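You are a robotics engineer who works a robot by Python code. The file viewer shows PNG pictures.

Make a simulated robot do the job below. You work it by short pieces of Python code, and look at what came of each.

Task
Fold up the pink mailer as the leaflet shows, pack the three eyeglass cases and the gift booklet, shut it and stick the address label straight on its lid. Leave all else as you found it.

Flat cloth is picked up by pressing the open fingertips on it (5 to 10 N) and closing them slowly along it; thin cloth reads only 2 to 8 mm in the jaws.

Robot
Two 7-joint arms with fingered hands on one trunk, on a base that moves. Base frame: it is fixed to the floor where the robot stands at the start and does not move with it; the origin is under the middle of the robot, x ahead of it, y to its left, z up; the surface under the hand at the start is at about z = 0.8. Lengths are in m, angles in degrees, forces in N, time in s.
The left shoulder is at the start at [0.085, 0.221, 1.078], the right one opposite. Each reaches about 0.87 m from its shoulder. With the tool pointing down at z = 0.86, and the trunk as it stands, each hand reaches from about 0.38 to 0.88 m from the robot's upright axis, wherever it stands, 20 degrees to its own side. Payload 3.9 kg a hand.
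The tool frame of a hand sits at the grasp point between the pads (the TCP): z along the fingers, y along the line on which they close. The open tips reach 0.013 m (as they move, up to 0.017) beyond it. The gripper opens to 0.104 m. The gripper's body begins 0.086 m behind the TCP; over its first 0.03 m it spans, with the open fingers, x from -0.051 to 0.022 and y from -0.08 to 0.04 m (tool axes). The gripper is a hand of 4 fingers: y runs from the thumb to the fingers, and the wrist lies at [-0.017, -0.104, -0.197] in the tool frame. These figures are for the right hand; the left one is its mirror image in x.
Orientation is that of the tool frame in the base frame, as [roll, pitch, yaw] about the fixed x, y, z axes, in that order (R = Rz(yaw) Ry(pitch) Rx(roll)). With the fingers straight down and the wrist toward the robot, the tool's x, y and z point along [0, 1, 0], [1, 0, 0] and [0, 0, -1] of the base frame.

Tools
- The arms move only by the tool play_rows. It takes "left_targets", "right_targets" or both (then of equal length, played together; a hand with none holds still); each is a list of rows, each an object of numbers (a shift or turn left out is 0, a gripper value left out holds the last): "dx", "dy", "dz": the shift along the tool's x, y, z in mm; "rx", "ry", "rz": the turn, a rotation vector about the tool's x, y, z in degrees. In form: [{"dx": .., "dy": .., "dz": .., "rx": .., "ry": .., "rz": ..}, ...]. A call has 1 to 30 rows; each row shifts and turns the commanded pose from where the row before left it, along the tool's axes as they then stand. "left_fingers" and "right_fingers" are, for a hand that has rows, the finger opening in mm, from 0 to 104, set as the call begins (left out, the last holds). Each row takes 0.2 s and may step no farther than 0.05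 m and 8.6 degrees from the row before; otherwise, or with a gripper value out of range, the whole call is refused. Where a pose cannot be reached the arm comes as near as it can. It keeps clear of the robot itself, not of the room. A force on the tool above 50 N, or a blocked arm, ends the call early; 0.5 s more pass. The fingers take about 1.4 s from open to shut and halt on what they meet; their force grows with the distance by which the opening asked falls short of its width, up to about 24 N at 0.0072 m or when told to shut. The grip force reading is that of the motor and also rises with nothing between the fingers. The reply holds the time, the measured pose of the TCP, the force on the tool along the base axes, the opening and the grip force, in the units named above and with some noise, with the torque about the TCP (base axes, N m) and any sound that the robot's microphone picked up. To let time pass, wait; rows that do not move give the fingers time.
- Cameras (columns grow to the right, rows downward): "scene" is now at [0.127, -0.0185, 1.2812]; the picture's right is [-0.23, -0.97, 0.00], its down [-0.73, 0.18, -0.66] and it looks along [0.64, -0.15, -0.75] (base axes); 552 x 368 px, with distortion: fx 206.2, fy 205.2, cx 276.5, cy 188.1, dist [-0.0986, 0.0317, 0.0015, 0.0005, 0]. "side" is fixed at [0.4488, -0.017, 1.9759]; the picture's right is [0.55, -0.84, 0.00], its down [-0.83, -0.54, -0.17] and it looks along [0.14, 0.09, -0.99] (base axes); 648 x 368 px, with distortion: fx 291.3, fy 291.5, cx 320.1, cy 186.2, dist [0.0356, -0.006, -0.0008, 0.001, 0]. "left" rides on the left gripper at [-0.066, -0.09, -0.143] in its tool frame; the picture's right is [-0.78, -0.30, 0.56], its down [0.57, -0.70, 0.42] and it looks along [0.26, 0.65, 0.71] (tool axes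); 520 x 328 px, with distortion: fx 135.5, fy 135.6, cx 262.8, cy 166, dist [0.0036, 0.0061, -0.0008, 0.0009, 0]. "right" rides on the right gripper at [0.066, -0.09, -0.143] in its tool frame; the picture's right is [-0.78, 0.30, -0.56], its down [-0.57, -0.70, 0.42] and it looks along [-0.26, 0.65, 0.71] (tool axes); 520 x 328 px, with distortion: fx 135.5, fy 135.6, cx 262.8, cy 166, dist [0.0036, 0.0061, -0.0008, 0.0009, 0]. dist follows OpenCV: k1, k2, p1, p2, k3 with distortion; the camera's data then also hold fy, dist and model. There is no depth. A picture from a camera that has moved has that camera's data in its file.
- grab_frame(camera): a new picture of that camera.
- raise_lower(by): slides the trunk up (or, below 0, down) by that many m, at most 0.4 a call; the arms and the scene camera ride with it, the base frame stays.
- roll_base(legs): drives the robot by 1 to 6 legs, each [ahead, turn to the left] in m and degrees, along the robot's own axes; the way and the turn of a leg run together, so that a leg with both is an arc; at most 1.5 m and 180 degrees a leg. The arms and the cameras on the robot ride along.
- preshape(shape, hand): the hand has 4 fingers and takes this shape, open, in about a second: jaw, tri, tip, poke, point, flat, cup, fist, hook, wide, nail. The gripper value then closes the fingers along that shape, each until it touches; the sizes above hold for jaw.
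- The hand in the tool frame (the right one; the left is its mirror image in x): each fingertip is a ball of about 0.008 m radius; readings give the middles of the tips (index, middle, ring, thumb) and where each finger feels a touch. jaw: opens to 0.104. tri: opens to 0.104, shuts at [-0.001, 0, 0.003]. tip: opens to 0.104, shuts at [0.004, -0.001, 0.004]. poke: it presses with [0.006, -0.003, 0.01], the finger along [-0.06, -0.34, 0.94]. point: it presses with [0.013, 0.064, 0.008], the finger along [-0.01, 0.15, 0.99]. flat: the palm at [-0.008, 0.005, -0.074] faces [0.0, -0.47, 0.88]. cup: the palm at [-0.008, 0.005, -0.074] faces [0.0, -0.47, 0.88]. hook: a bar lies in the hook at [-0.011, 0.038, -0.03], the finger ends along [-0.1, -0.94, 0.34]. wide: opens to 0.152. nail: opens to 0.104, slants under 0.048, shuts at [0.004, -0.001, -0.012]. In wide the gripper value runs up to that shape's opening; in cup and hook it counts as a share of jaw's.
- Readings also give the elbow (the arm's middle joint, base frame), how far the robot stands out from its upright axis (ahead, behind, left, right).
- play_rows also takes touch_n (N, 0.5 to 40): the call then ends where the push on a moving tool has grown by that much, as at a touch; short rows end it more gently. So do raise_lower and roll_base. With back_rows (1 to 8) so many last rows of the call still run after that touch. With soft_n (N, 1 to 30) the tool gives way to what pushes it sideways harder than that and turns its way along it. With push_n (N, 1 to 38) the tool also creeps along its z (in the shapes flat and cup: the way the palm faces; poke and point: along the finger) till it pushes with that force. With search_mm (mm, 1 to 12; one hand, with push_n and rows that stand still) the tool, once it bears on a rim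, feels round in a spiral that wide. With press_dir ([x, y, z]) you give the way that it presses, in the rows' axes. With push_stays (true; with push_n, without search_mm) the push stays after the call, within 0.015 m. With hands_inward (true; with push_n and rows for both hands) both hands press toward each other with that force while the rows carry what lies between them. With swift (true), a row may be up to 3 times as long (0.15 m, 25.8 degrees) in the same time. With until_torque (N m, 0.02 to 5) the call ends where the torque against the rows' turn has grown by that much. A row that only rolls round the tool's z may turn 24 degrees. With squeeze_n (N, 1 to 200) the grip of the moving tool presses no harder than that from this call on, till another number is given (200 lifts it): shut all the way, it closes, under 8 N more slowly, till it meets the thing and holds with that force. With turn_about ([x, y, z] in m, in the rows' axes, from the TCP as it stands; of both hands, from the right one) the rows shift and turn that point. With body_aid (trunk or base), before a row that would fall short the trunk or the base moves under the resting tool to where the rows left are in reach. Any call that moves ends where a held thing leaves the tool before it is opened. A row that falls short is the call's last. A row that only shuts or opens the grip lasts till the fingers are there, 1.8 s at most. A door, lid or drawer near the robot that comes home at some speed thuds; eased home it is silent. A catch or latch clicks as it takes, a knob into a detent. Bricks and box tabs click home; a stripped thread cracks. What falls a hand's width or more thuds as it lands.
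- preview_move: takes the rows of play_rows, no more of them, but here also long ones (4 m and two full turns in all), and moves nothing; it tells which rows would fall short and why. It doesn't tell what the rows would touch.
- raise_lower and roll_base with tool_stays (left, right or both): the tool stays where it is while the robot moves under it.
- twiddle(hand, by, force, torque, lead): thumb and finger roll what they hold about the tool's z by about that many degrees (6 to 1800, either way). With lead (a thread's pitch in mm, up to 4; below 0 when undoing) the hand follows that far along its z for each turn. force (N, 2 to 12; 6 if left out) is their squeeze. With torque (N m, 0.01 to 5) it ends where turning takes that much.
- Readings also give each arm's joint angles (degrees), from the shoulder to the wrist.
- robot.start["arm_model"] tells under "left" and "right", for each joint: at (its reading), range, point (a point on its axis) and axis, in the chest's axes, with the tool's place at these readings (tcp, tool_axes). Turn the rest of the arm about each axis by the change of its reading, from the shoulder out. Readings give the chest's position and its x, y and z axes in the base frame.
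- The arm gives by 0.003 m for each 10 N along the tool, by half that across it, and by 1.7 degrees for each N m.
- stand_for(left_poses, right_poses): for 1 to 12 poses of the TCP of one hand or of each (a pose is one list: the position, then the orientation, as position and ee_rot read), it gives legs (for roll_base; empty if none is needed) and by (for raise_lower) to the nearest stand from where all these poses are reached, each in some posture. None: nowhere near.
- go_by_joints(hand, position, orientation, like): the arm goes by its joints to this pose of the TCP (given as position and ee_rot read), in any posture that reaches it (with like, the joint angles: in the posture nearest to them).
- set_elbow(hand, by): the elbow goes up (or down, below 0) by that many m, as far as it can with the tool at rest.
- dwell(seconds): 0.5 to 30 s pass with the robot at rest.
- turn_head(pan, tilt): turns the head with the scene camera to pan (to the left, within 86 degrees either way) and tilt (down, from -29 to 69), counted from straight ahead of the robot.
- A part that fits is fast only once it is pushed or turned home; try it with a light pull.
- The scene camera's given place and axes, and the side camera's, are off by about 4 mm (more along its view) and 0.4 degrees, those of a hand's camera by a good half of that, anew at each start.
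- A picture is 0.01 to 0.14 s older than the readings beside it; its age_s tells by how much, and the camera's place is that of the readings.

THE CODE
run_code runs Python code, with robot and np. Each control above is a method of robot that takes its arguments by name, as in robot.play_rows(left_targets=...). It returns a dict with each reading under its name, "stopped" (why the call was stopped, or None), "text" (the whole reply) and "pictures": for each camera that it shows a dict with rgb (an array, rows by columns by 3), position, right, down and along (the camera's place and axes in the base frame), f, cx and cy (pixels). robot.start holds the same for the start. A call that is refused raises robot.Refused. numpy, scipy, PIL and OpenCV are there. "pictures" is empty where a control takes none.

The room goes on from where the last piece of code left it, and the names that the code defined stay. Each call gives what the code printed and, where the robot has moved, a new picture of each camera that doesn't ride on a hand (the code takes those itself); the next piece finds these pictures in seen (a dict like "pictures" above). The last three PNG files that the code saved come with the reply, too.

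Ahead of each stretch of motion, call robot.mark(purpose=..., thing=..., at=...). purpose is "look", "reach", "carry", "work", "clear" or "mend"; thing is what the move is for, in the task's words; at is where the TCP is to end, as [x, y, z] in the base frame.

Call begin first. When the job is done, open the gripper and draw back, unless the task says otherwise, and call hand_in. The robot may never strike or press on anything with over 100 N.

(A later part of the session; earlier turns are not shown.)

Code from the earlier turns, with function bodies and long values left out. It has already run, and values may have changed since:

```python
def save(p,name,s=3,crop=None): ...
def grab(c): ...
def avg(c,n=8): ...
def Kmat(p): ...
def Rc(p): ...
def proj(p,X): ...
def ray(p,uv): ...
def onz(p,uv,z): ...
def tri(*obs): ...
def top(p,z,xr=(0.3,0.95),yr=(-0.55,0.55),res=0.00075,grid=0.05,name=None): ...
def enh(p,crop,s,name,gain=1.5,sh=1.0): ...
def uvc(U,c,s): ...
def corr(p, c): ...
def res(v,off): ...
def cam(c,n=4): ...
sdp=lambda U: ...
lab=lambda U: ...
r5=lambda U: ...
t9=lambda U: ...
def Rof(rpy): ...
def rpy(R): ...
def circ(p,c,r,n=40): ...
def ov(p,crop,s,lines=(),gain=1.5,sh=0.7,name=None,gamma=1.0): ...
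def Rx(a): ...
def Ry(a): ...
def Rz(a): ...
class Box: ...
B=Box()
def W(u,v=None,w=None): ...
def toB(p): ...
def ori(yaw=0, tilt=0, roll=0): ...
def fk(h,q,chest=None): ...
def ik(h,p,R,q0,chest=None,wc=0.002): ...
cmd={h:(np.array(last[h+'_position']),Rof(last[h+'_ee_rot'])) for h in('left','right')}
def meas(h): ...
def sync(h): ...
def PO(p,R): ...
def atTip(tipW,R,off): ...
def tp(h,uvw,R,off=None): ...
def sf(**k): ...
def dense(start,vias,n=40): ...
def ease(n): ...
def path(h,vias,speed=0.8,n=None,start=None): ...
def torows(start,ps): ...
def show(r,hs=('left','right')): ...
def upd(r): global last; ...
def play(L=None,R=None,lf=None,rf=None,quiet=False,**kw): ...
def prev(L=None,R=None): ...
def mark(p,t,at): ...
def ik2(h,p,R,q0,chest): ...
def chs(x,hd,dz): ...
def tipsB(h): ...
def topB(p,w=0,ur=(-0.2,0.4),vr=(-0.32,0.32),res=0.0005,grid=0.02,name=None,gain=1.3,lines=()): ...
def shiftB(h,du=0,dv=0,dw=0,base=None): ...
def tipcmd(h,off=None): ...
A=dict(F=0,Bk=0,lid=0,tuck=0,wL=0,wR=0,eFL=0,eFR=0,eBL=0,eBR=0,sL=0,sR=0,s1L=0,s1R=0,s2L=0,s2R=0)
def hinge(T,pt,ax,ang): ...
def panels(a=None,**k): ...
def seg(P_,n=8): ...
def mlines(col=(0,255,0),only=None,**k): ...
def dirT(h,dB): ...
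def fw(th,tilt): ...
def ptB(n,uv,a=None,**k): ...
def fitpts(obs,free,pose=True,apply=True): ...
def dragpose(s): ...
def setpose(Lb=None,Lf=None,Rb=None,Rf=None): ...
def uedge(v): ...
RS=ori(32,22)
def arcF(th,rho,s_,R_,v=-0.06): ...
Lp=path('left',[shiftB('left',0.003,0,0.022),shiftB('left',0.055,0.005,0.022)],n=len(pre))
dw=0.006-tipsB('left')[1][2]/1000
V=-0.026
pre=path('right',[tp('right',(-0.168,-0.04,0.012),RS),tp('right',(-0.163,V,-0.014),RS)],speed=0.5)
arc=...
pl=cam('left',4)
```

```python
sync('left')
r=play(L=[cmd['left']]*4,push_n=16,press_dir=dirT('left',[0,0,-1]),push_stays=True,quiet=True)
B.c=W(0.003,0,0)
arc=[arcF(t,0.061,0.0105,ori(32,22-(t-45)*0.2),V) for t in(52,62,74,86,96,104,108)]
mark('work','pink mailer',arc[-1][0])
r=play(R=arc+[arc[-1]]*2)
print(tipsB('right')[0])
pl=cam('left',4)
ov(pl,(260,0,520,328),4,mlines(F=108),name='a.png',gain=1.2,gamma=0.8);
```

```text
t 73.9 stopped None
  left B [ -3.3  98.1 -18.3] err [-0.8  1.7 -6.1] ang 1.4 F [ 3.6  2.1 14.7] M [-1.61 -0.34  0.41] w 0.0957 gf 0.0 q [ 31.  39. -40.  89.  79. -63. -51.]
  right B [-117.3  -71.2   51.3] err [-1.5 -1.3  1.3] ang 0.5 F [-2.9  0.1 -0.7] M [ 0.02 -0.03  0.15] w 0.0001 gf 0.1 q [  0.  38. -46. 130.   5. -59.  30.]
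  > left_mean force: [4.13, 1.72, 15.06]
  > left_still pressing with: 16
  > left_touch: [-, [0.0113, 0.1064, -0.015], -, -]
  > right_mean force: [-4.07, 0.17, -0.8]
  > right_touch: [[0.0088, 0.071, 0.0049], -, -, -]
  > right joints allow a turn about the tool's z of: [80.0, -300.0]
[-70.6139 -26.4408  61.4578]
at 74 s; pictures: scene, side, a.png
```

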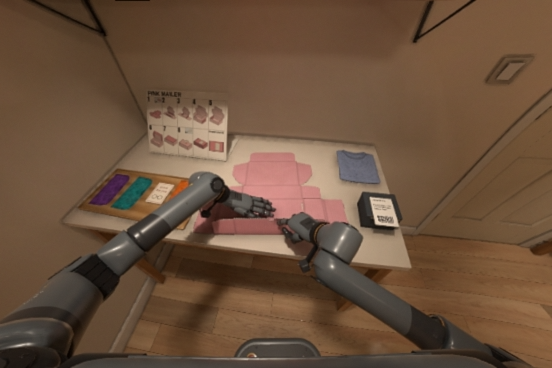

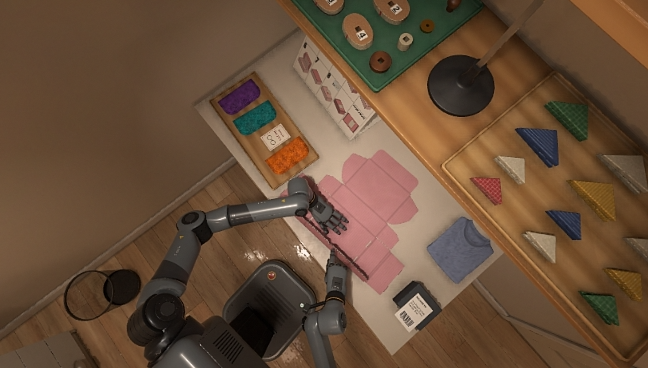

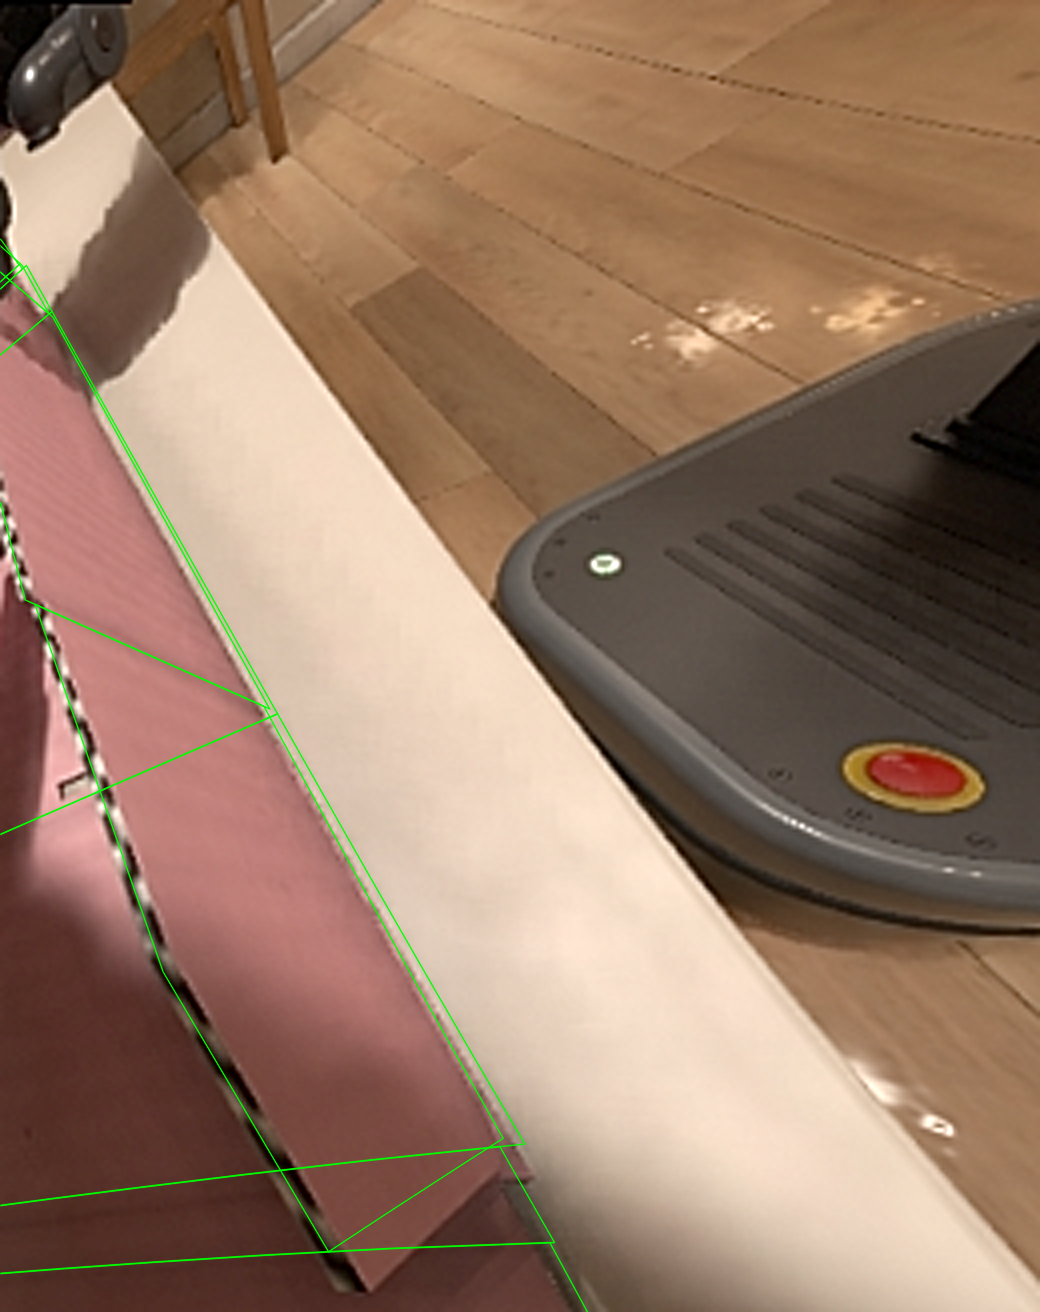

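```python
arc=[arcF(t,0.061,0.0105,ori(32,12),V) for t in(102,92,82,74)]
mark('clear','pink mailer',arc[-1][0])
r=play(R=arc+[arc[-1]]*2)
pl=cam('left',4);pr=cam('right',4)
ov(pl,(220,0,480,328),4,mlines(F=80),name='a.png',gain=1.2,gamma=0.8);
ov(pr,(100,0,400,250),4,mlines(F=80),name='b.png',gain=1.2,gamma=0.8);
```

```text
t 76.2 stopped None
  left B [ -2.3  96.6 -17. ] err [ 0.2  0.2 -4.8] ang 1.7 F [ 2.9  1.4 16. ] M [-1.63 -0.39  0.38] w 0.0957 gf 0.0 q [ 31.  39. -40.  89.  79. -63. -52.]
  right B [-152.9  -70.5   41.4] err [-1.8 -0.9 -0.3] ang 0.4 F [-1.7  0.2  0.3] M [-0.05  0.01  0.12] w 0.096 gf 0.1 q [ -8.  39. -48. 133.  -4. -54.  31.]
  > left_mean force: [3.12, 0.89, 16.0]
  > left_still pressing with: 16
  > left_touch: [-, [0.0114, 0.1059, -0.0149], -, -]
  > right_mean force: [-1.12, 0.36, -0.02]
  > right_touch: [[0.0091, 0.0698, -0.0019], -, -, -]
  > right joints allow a turn about the tool's z of: [70.0, -310.0]
at 76 s; pictures: scene, side, a.png, b.png
```

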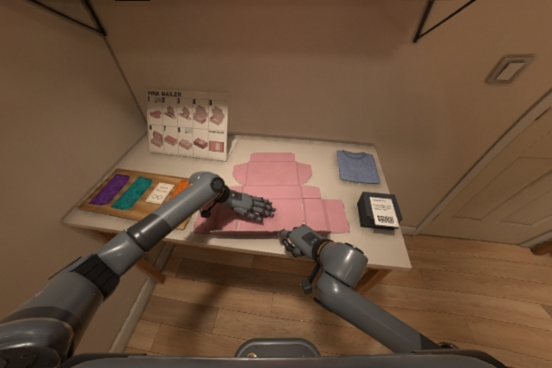

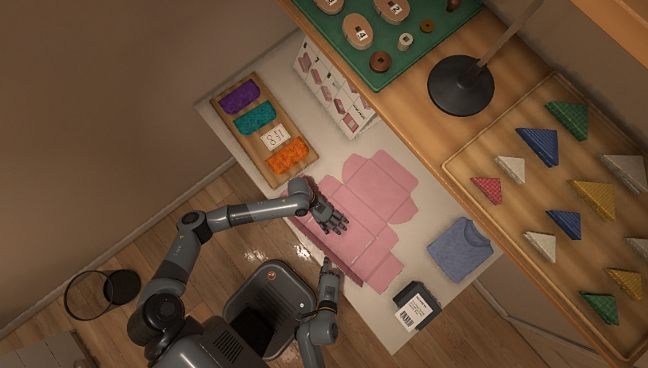

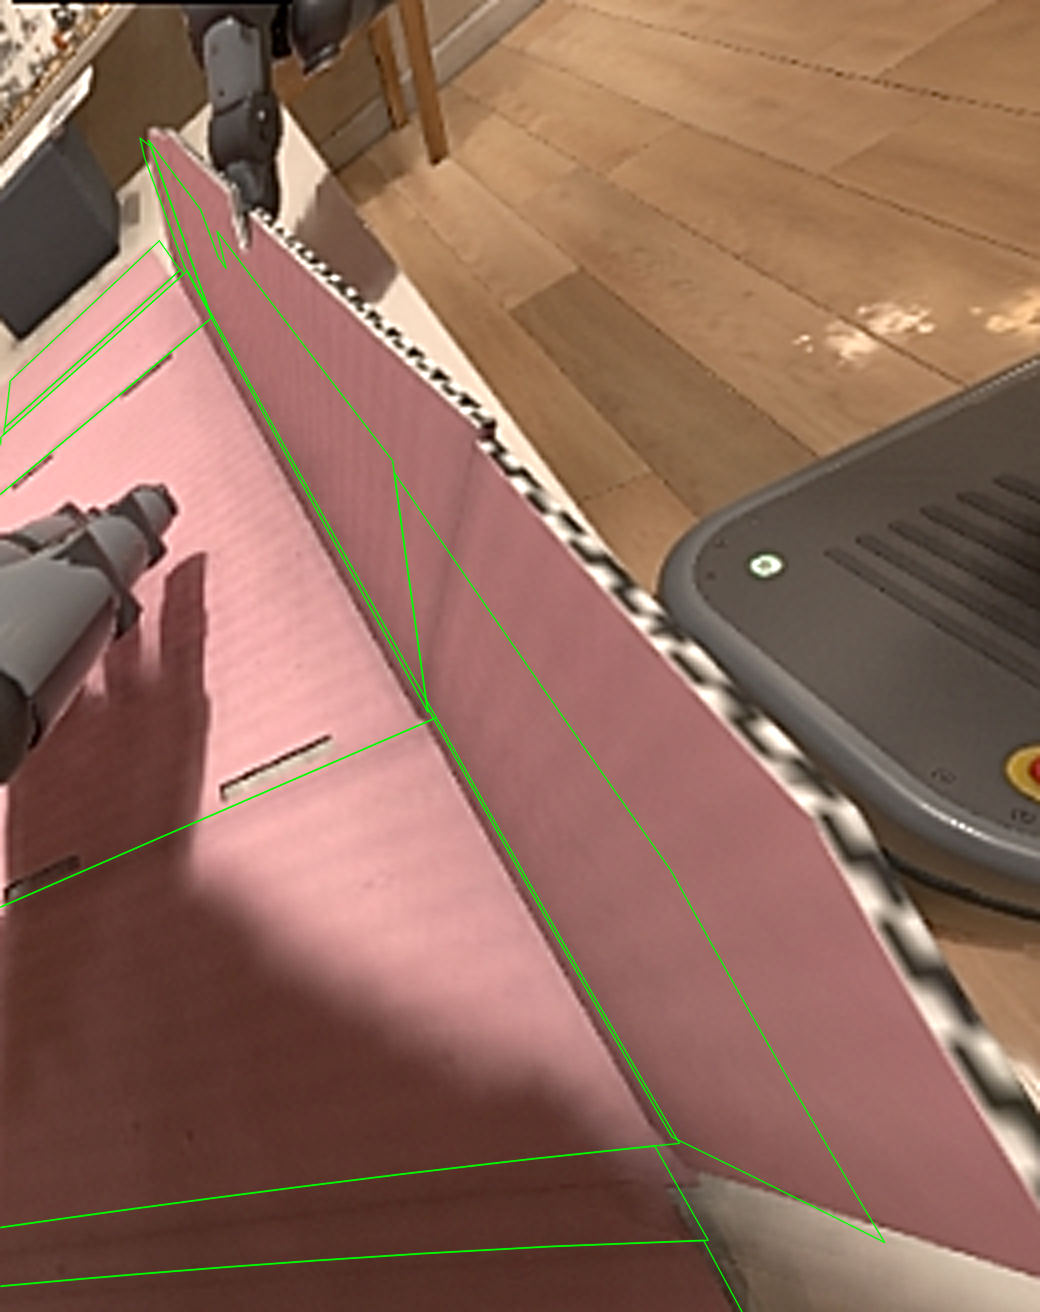

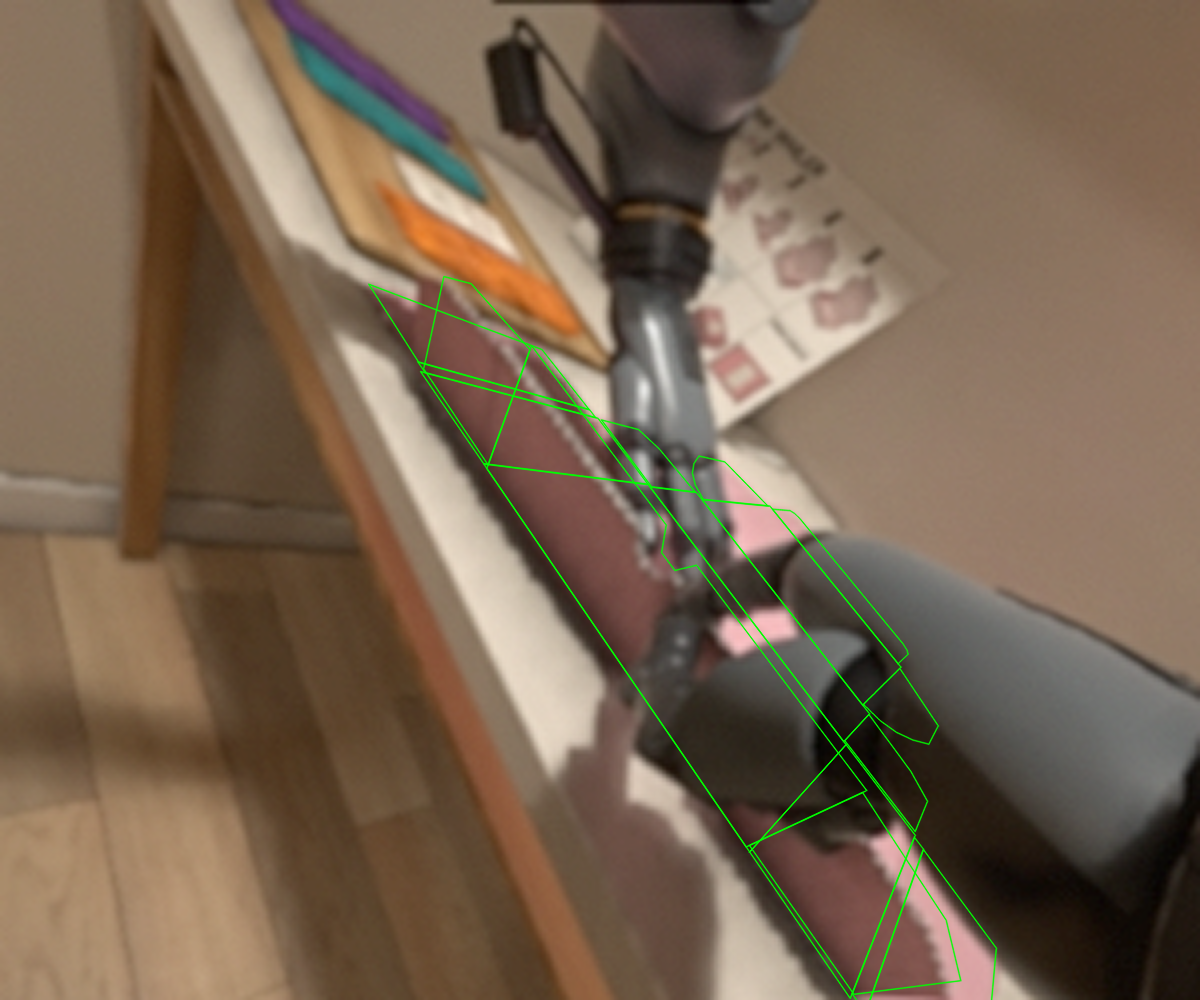

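```python
arc=[arcF(t,0.061,0.0105,ori(32,18),V) for t in(66,54,46)]
r=play(R=arc+[arc[-1]])
pl=cam('left',4)
ov(pl,(260,0,520,328),4,mlines(F=55),name='a.png',gain=1.2,gamma=0.8);
```

```text
t 77.5 stopped None
  left B [ -2.2  96.4 -17.1] err [ 0.3  0.1 -4.9] ang 1.8 F [ 3.4  2.3 15.7] M [-1.65 -0.37  0.37] w 0.0957 gf 0.1 q [ 31.  39. -40.  89.  79. -63. -52.]
  right B [-172.8  -69.1   17.6] err [-0.1 -0.5  1.4] ang 0.2 F [0.  0.4 0. ] M [ 0.01  0.   -0.02] w 0.0 gf 0.1 q [-18.  37. -48. 130. -16. -40.  33.]
  > left_still pressing with: 16
  > left_touch: [-, [0.0107, 0.1062, -0.0151], -, -]
  > right joints allow a turn about the tool's z of: [50.0, -80.0]
at 78 s; pictures: scene, side, a.png
```

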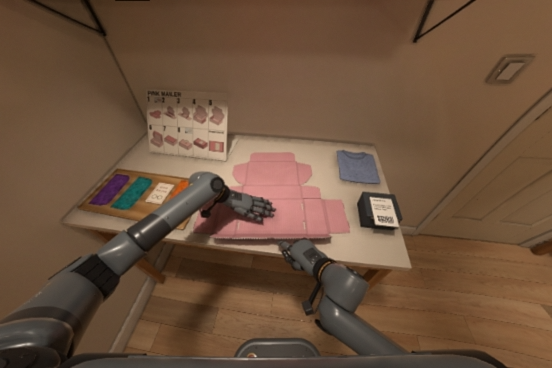

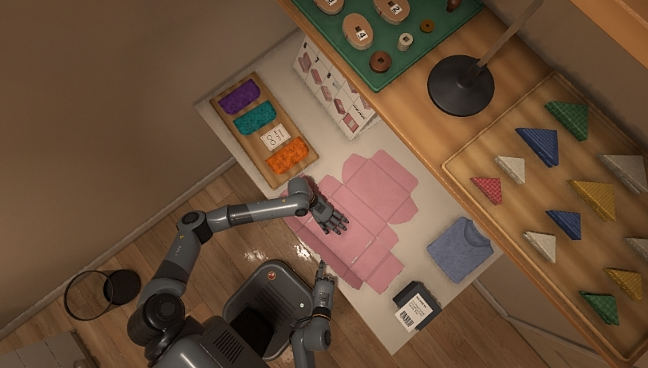

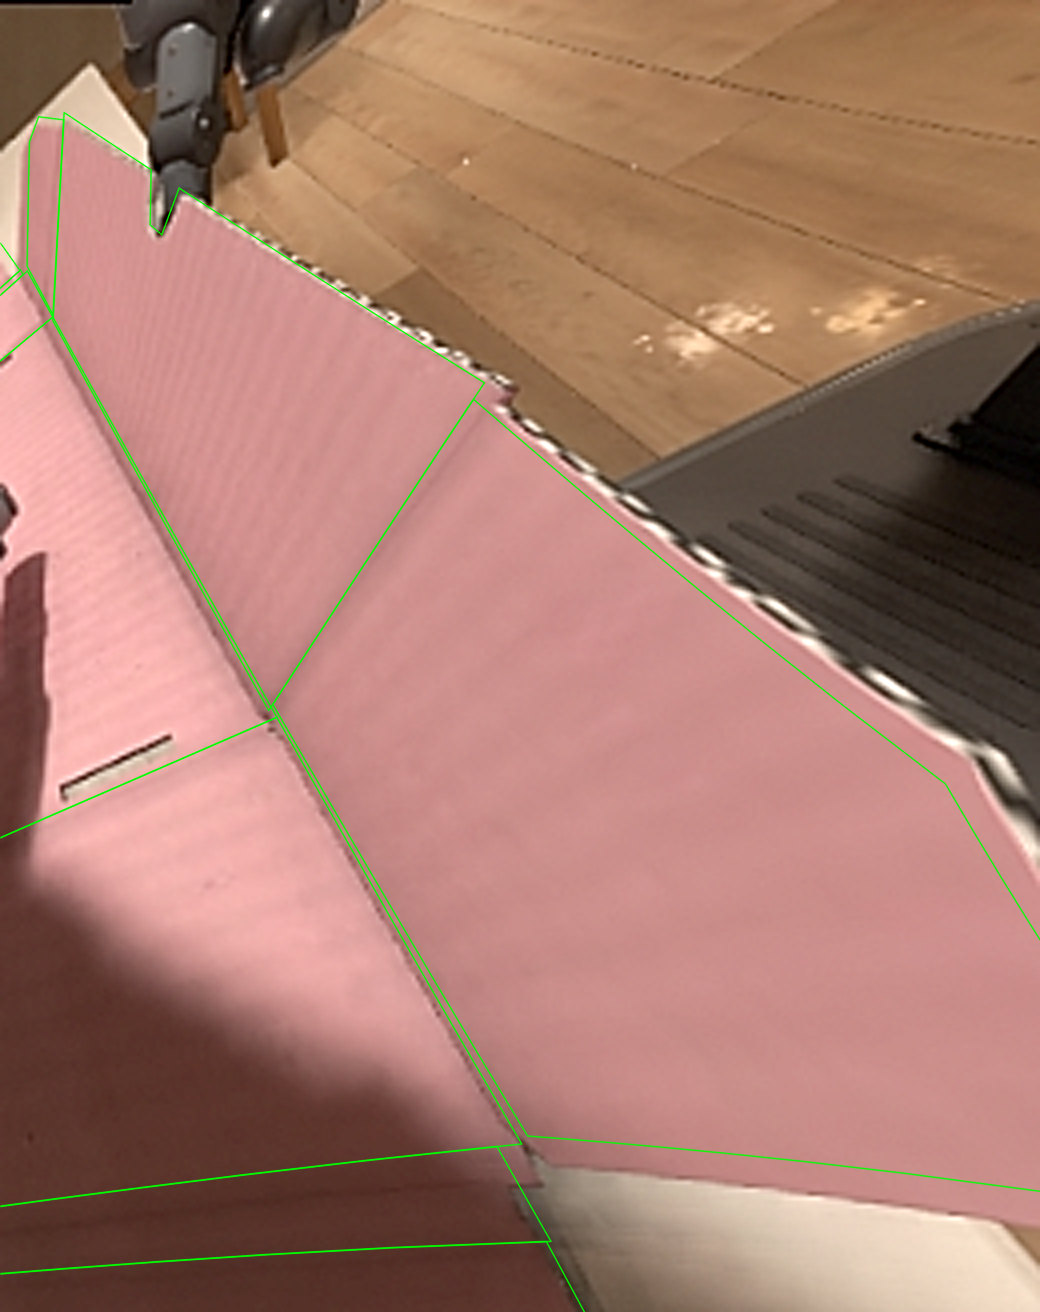

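```python
B.c=W(0,0.002,0);A['F']=54
FT=np.array([0.0104,0.1049,-0.0188])
sync('left')
mark('reach','pink mailer',atTip(W(0.058,0.0,0.006),ori(-98),FT))
r=play(L=path('left',[shiftB('left',0,0,0.036)],n=3),quiet=True);sync('left');print(tipsB('left')[1])
RF=ori(-98,0)
r=play(L=path('left',[(atTip(W(0.052,0.0,0.028),RF,FT),RF),(atTip(W(0.058,0.0,0.002),RF,FT),RF)],speed=0.7),quiet=True)
r=play(L=[shiftB('left',0,0,-0.004),shiftB('left',0,0,-0.008)]+[shiftB('left',0,0,-0.009)]*3,push_n=13,press_dir=dirT('left',[0,0,-1]),push_stays=True)
sync('left');print(tipsB('left'))
pl=cam('left',4)
ov(pl,(130,0,520,328),4,mlines(),name='a.png',gain=1.2,gamma=0.8);
```

```text
[18.8721  5.6618  7.9162]
t 81.4 stopped None
  left B [ 62.  104.  -22.8] err [-0.3 -1.4  3. ] ang 2.3 F [-0.1  3.7 12.3] M [-1.34  0.07 -0.05] w 0.0 gf 0.0 q [ 50.  26. -40.  52.  89. -76. -83.]
  right B [-172.6  -69.8   17.2] err [0.  0.9 1. ] ang 0.3 F [ 0.6 -1.2  0.3] M [ 0.01 -0.02  0.02] w 0.0 gf 0.0 q [-18.  37. -48. 130. -16. -40.  33.]
  > left_mean force: [0.61, 4.28, 10.95]
  > left_still pressing with: 13
  > left_touch: [[-0.0169, 0.0955, -0.0199], [0.011, 0.1086, -0.018], [0.039, 0.0967, -0.018], -]
  > right_mean force: [0.01, -0.4, -0.07]
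  > left joints allow a turn about the tool's z of: [10.0, -200.0]
[[30.6684 12.378   5.8783]
 [56.9163 -3.9158  4.2725]
 [87.5632  3.357   6.0116]
 [13.3031 57.0944 26.8365]]
at 81 s; pictures: scene, side, a.png
```

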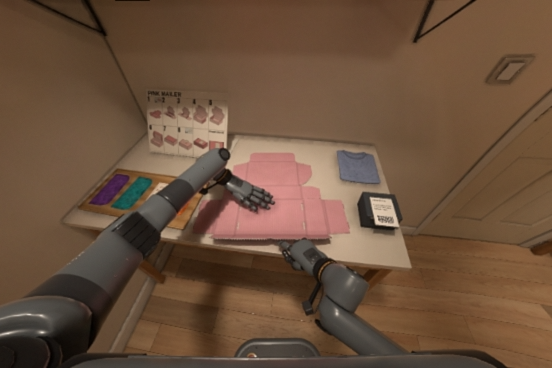

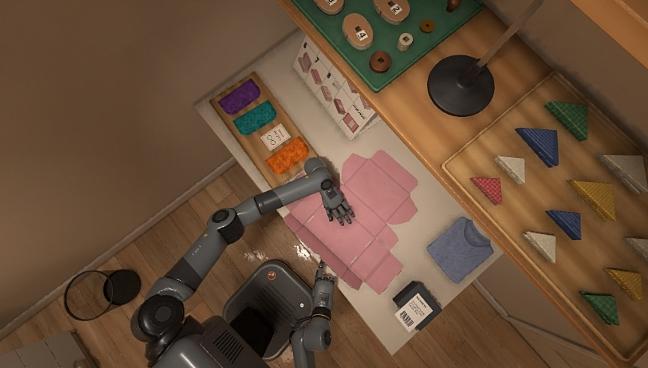

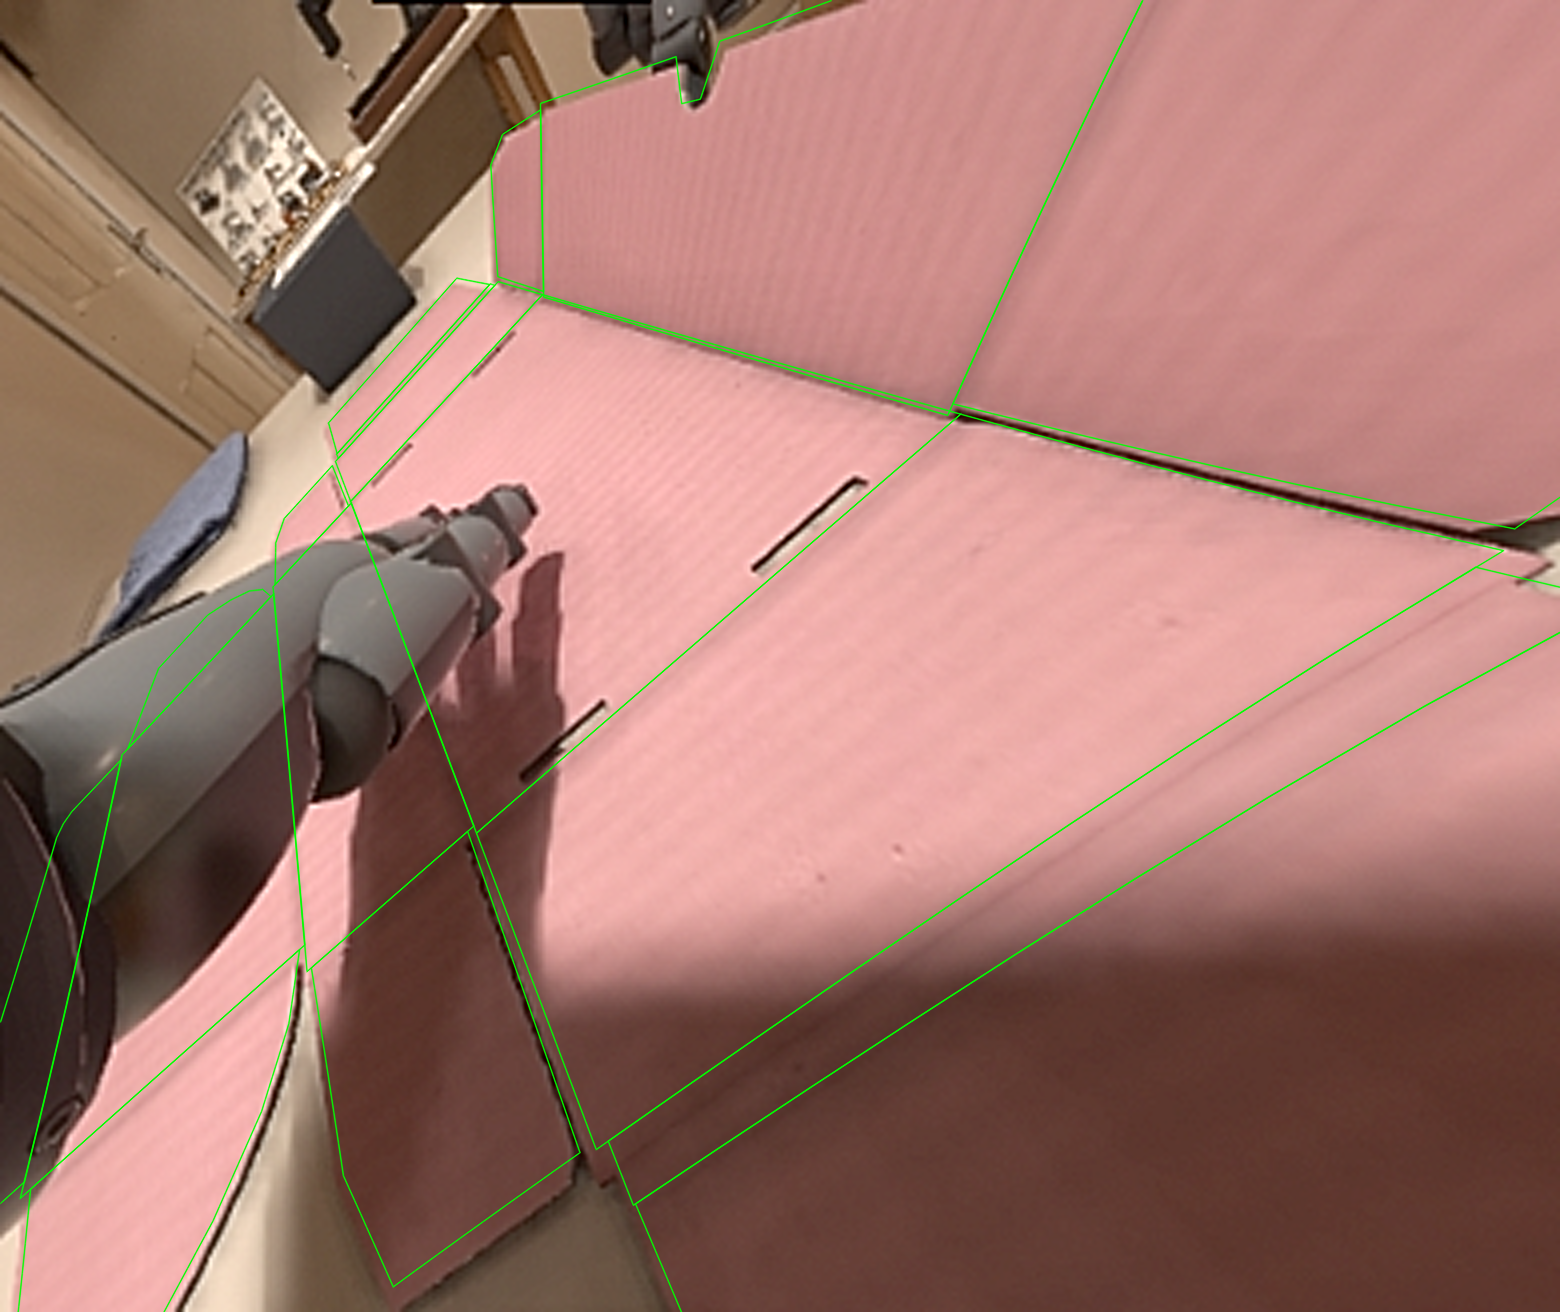

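```python
arc=[arcF(t,0.061,0.0105,ori(32,18),V) for t in(54,70,88,105,120,132,141,146)]
mark('work','pink mailer',arc[-1][0])
r=play(R=arc+[arc[-1]]*3)
pl=cam('left',4)
ov(pl,(130,0,520,328),4,mlines(F=145),name='a.png',gain=1.2,gamma=0.8);
r=upd(robot.dwell(seconds=2));show(r,['right'])
```

```text
t 84.0 stopped None
  left B [ 61.  101.6 -19.2] err [-1.  -2.4  3.6] ang 0.6 F [-0.   0.8 13.5] M [-1.42  0.04  0.05] w 0.0 gf 0.0 q [ 50.  26. -40.  52.  90. -76. -83.]
  right B [-80.6 -68.9  27.3] err [-2.5 -0.2  4.9] ang 1.0 F [-7.1 -0.3  5.1] M [ 0.19 -0.34  0.21] w 0.0 gf 0.1 q [ -1.  36. -45. 120.  -2. -41.  31.]
  > left_mean force: [1.02, -0.04, 13.64]
  > left_still pressing with: 13
  > left_touch: [-, [0.0119, 0.1059, -0.015], -, -]
  > right_mean force: [-8.51, 0.07, 4.15]
  > right_touch: [[0.0095, 0.0704, 0.0051], -, -, -]
  > right joints allow a turn about the tool's z of: [60.0, -60.0]
t 86.0 stopped None
  right B [-80.2 -68.5  27.8] err [-2.1  0.2  5.4] ang 1.3 F [-5.8 -1.   4.4] M [ 0.23 -0.4   0.23] w 0.0 gf 0.0 q [ -1.  36. -45. 120.  -2. -41.  31.]
  > left_mean force: [0.53, -0.3, 13.56]
  > left_still pressing with: 13
  > left_touch: [-, [0.0108, 0.1063, -0.0153], -, -]
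  > right_mean force: [-6.93, 0.36, 4.75]
  > right_touch: [[0.0092, 0.07, 0.0061], -, -, -]
at 86 s; pictures: scene, side, a.png
```

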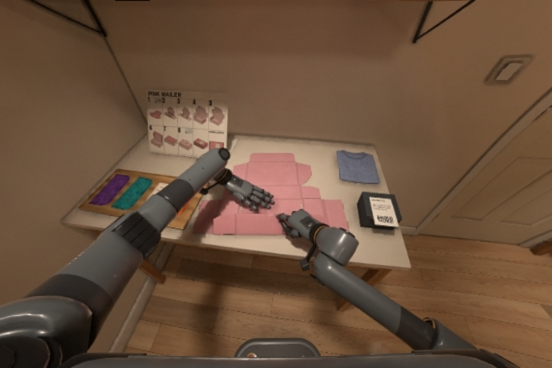

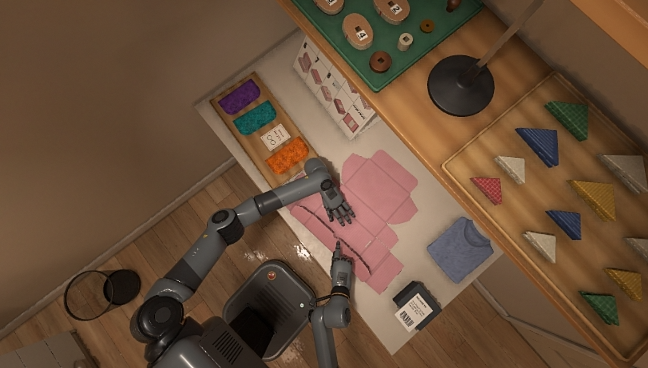

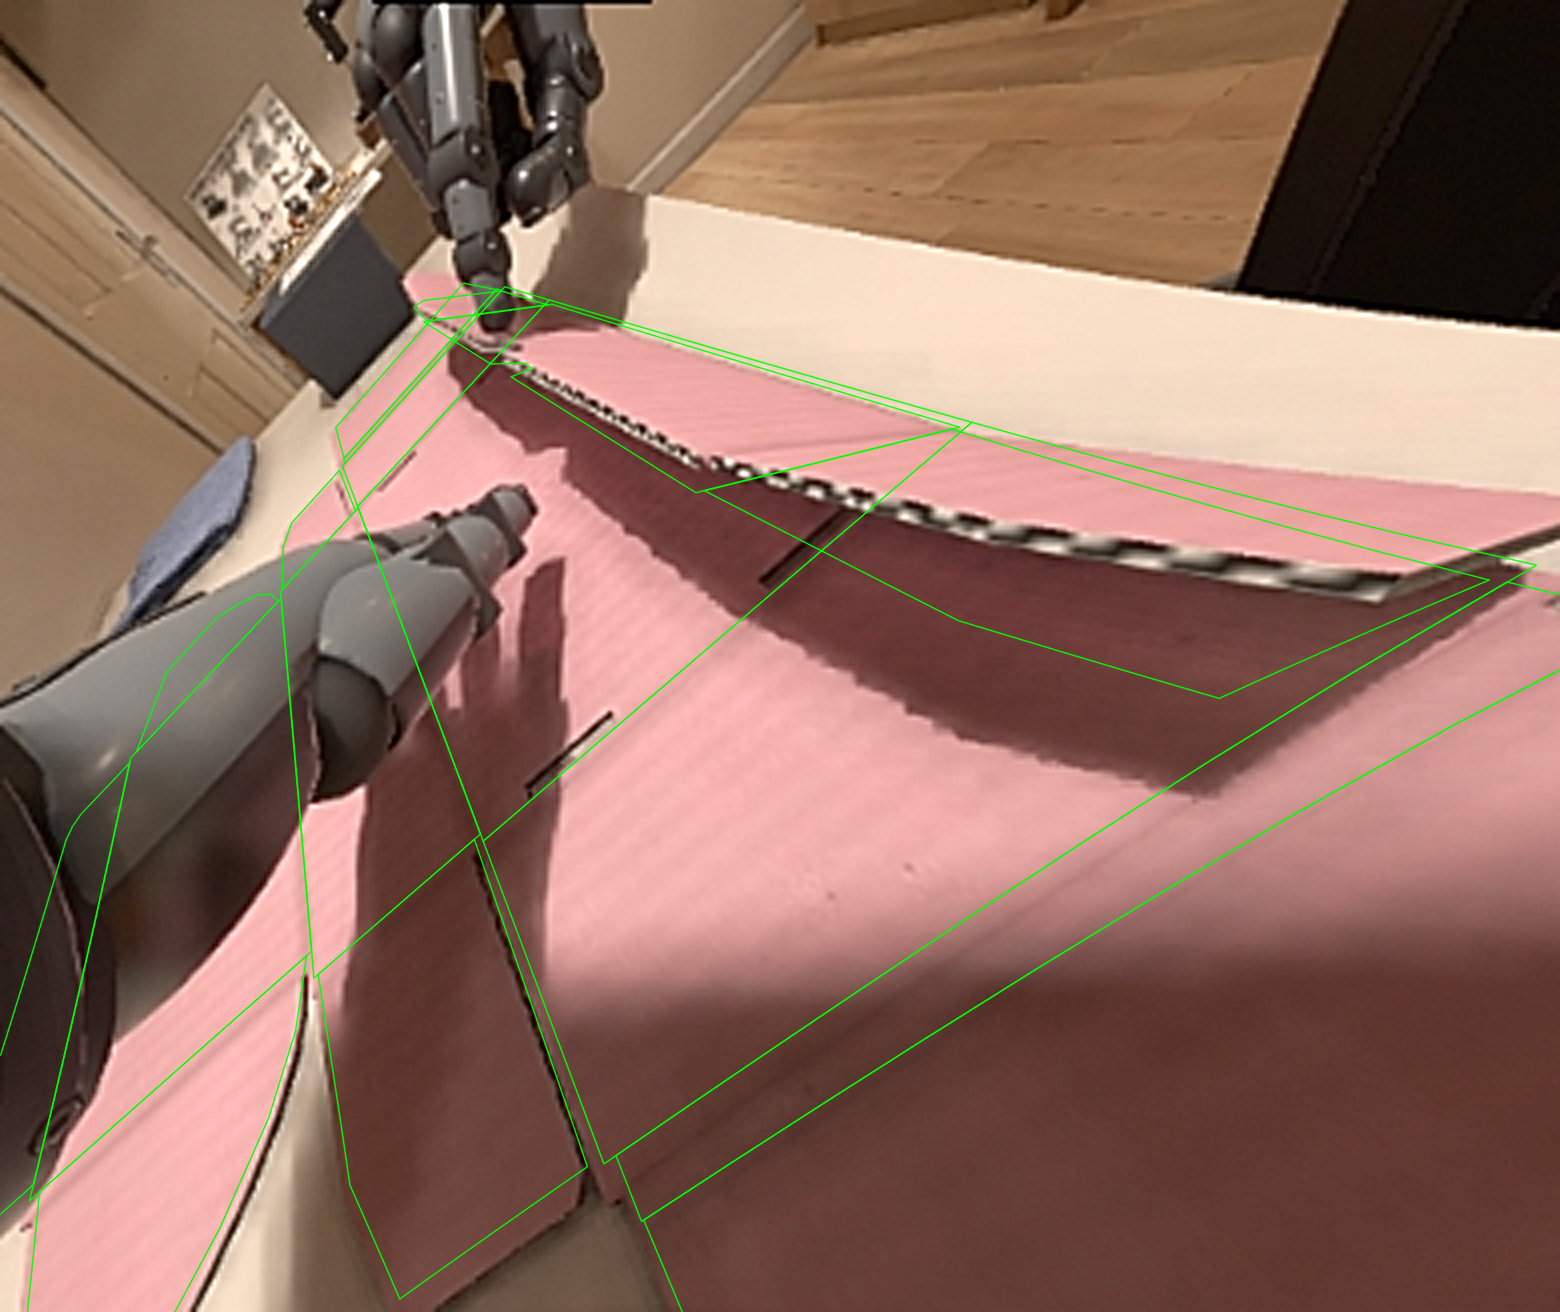

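```python
arc=[arcF(t,0.061,0.0105,ori(32,18),V) for t in(138,124,106,90,77,70)]
mark('clear','pink mailer',arc[-1][0])
r=play(R=arc+[arc[-1]]*2)
pl=cam('left',4)
ov(pl,(130,0,520,328),4,mlines(F=85),name='a.png',gain=1.2,gamma=0.8);
pr=cam('right',4)
ov(pr,(100,0,400,300),4,mlines(F=85),name='b.png',gain=1.2,gamma=0.8);
```

```text
t 87.9 stopped None
  left B [ 61.5 100.9 -19.6] err [-0.5 -3.   3.2] ang 0.5 F [ 0.3 -1.2 13.2] M [-1.43  0.05 -0.07] w 0.0 gf 0.1 q [ 50.  26. -40.  53.  90. -76. -83.]
  right B [-153.2  -69.4   34.1] err [ 0.3 -0.7  0.8] ang 0.2 F [-0.2 -0.4  0. ] M [ 0.03 -0.   -0.02] w 0.0 gf 0.1 q [-13.  38. -47. 131. -12. -43.  34.]
  > left_mean force: [-0.98, -0.99, 13.23]
  > left_still pressing with: 13
  > left_touch: [-, [0.0117, 0.1048, -0.0142], -, -]
  > right_mean force: [-0.1, 0.33, 0.14]
  > right joints allow a turn about the tool's z of: [60.0, -310.0]
at 88 s; pictures: scene, side, a.png, b.png
```

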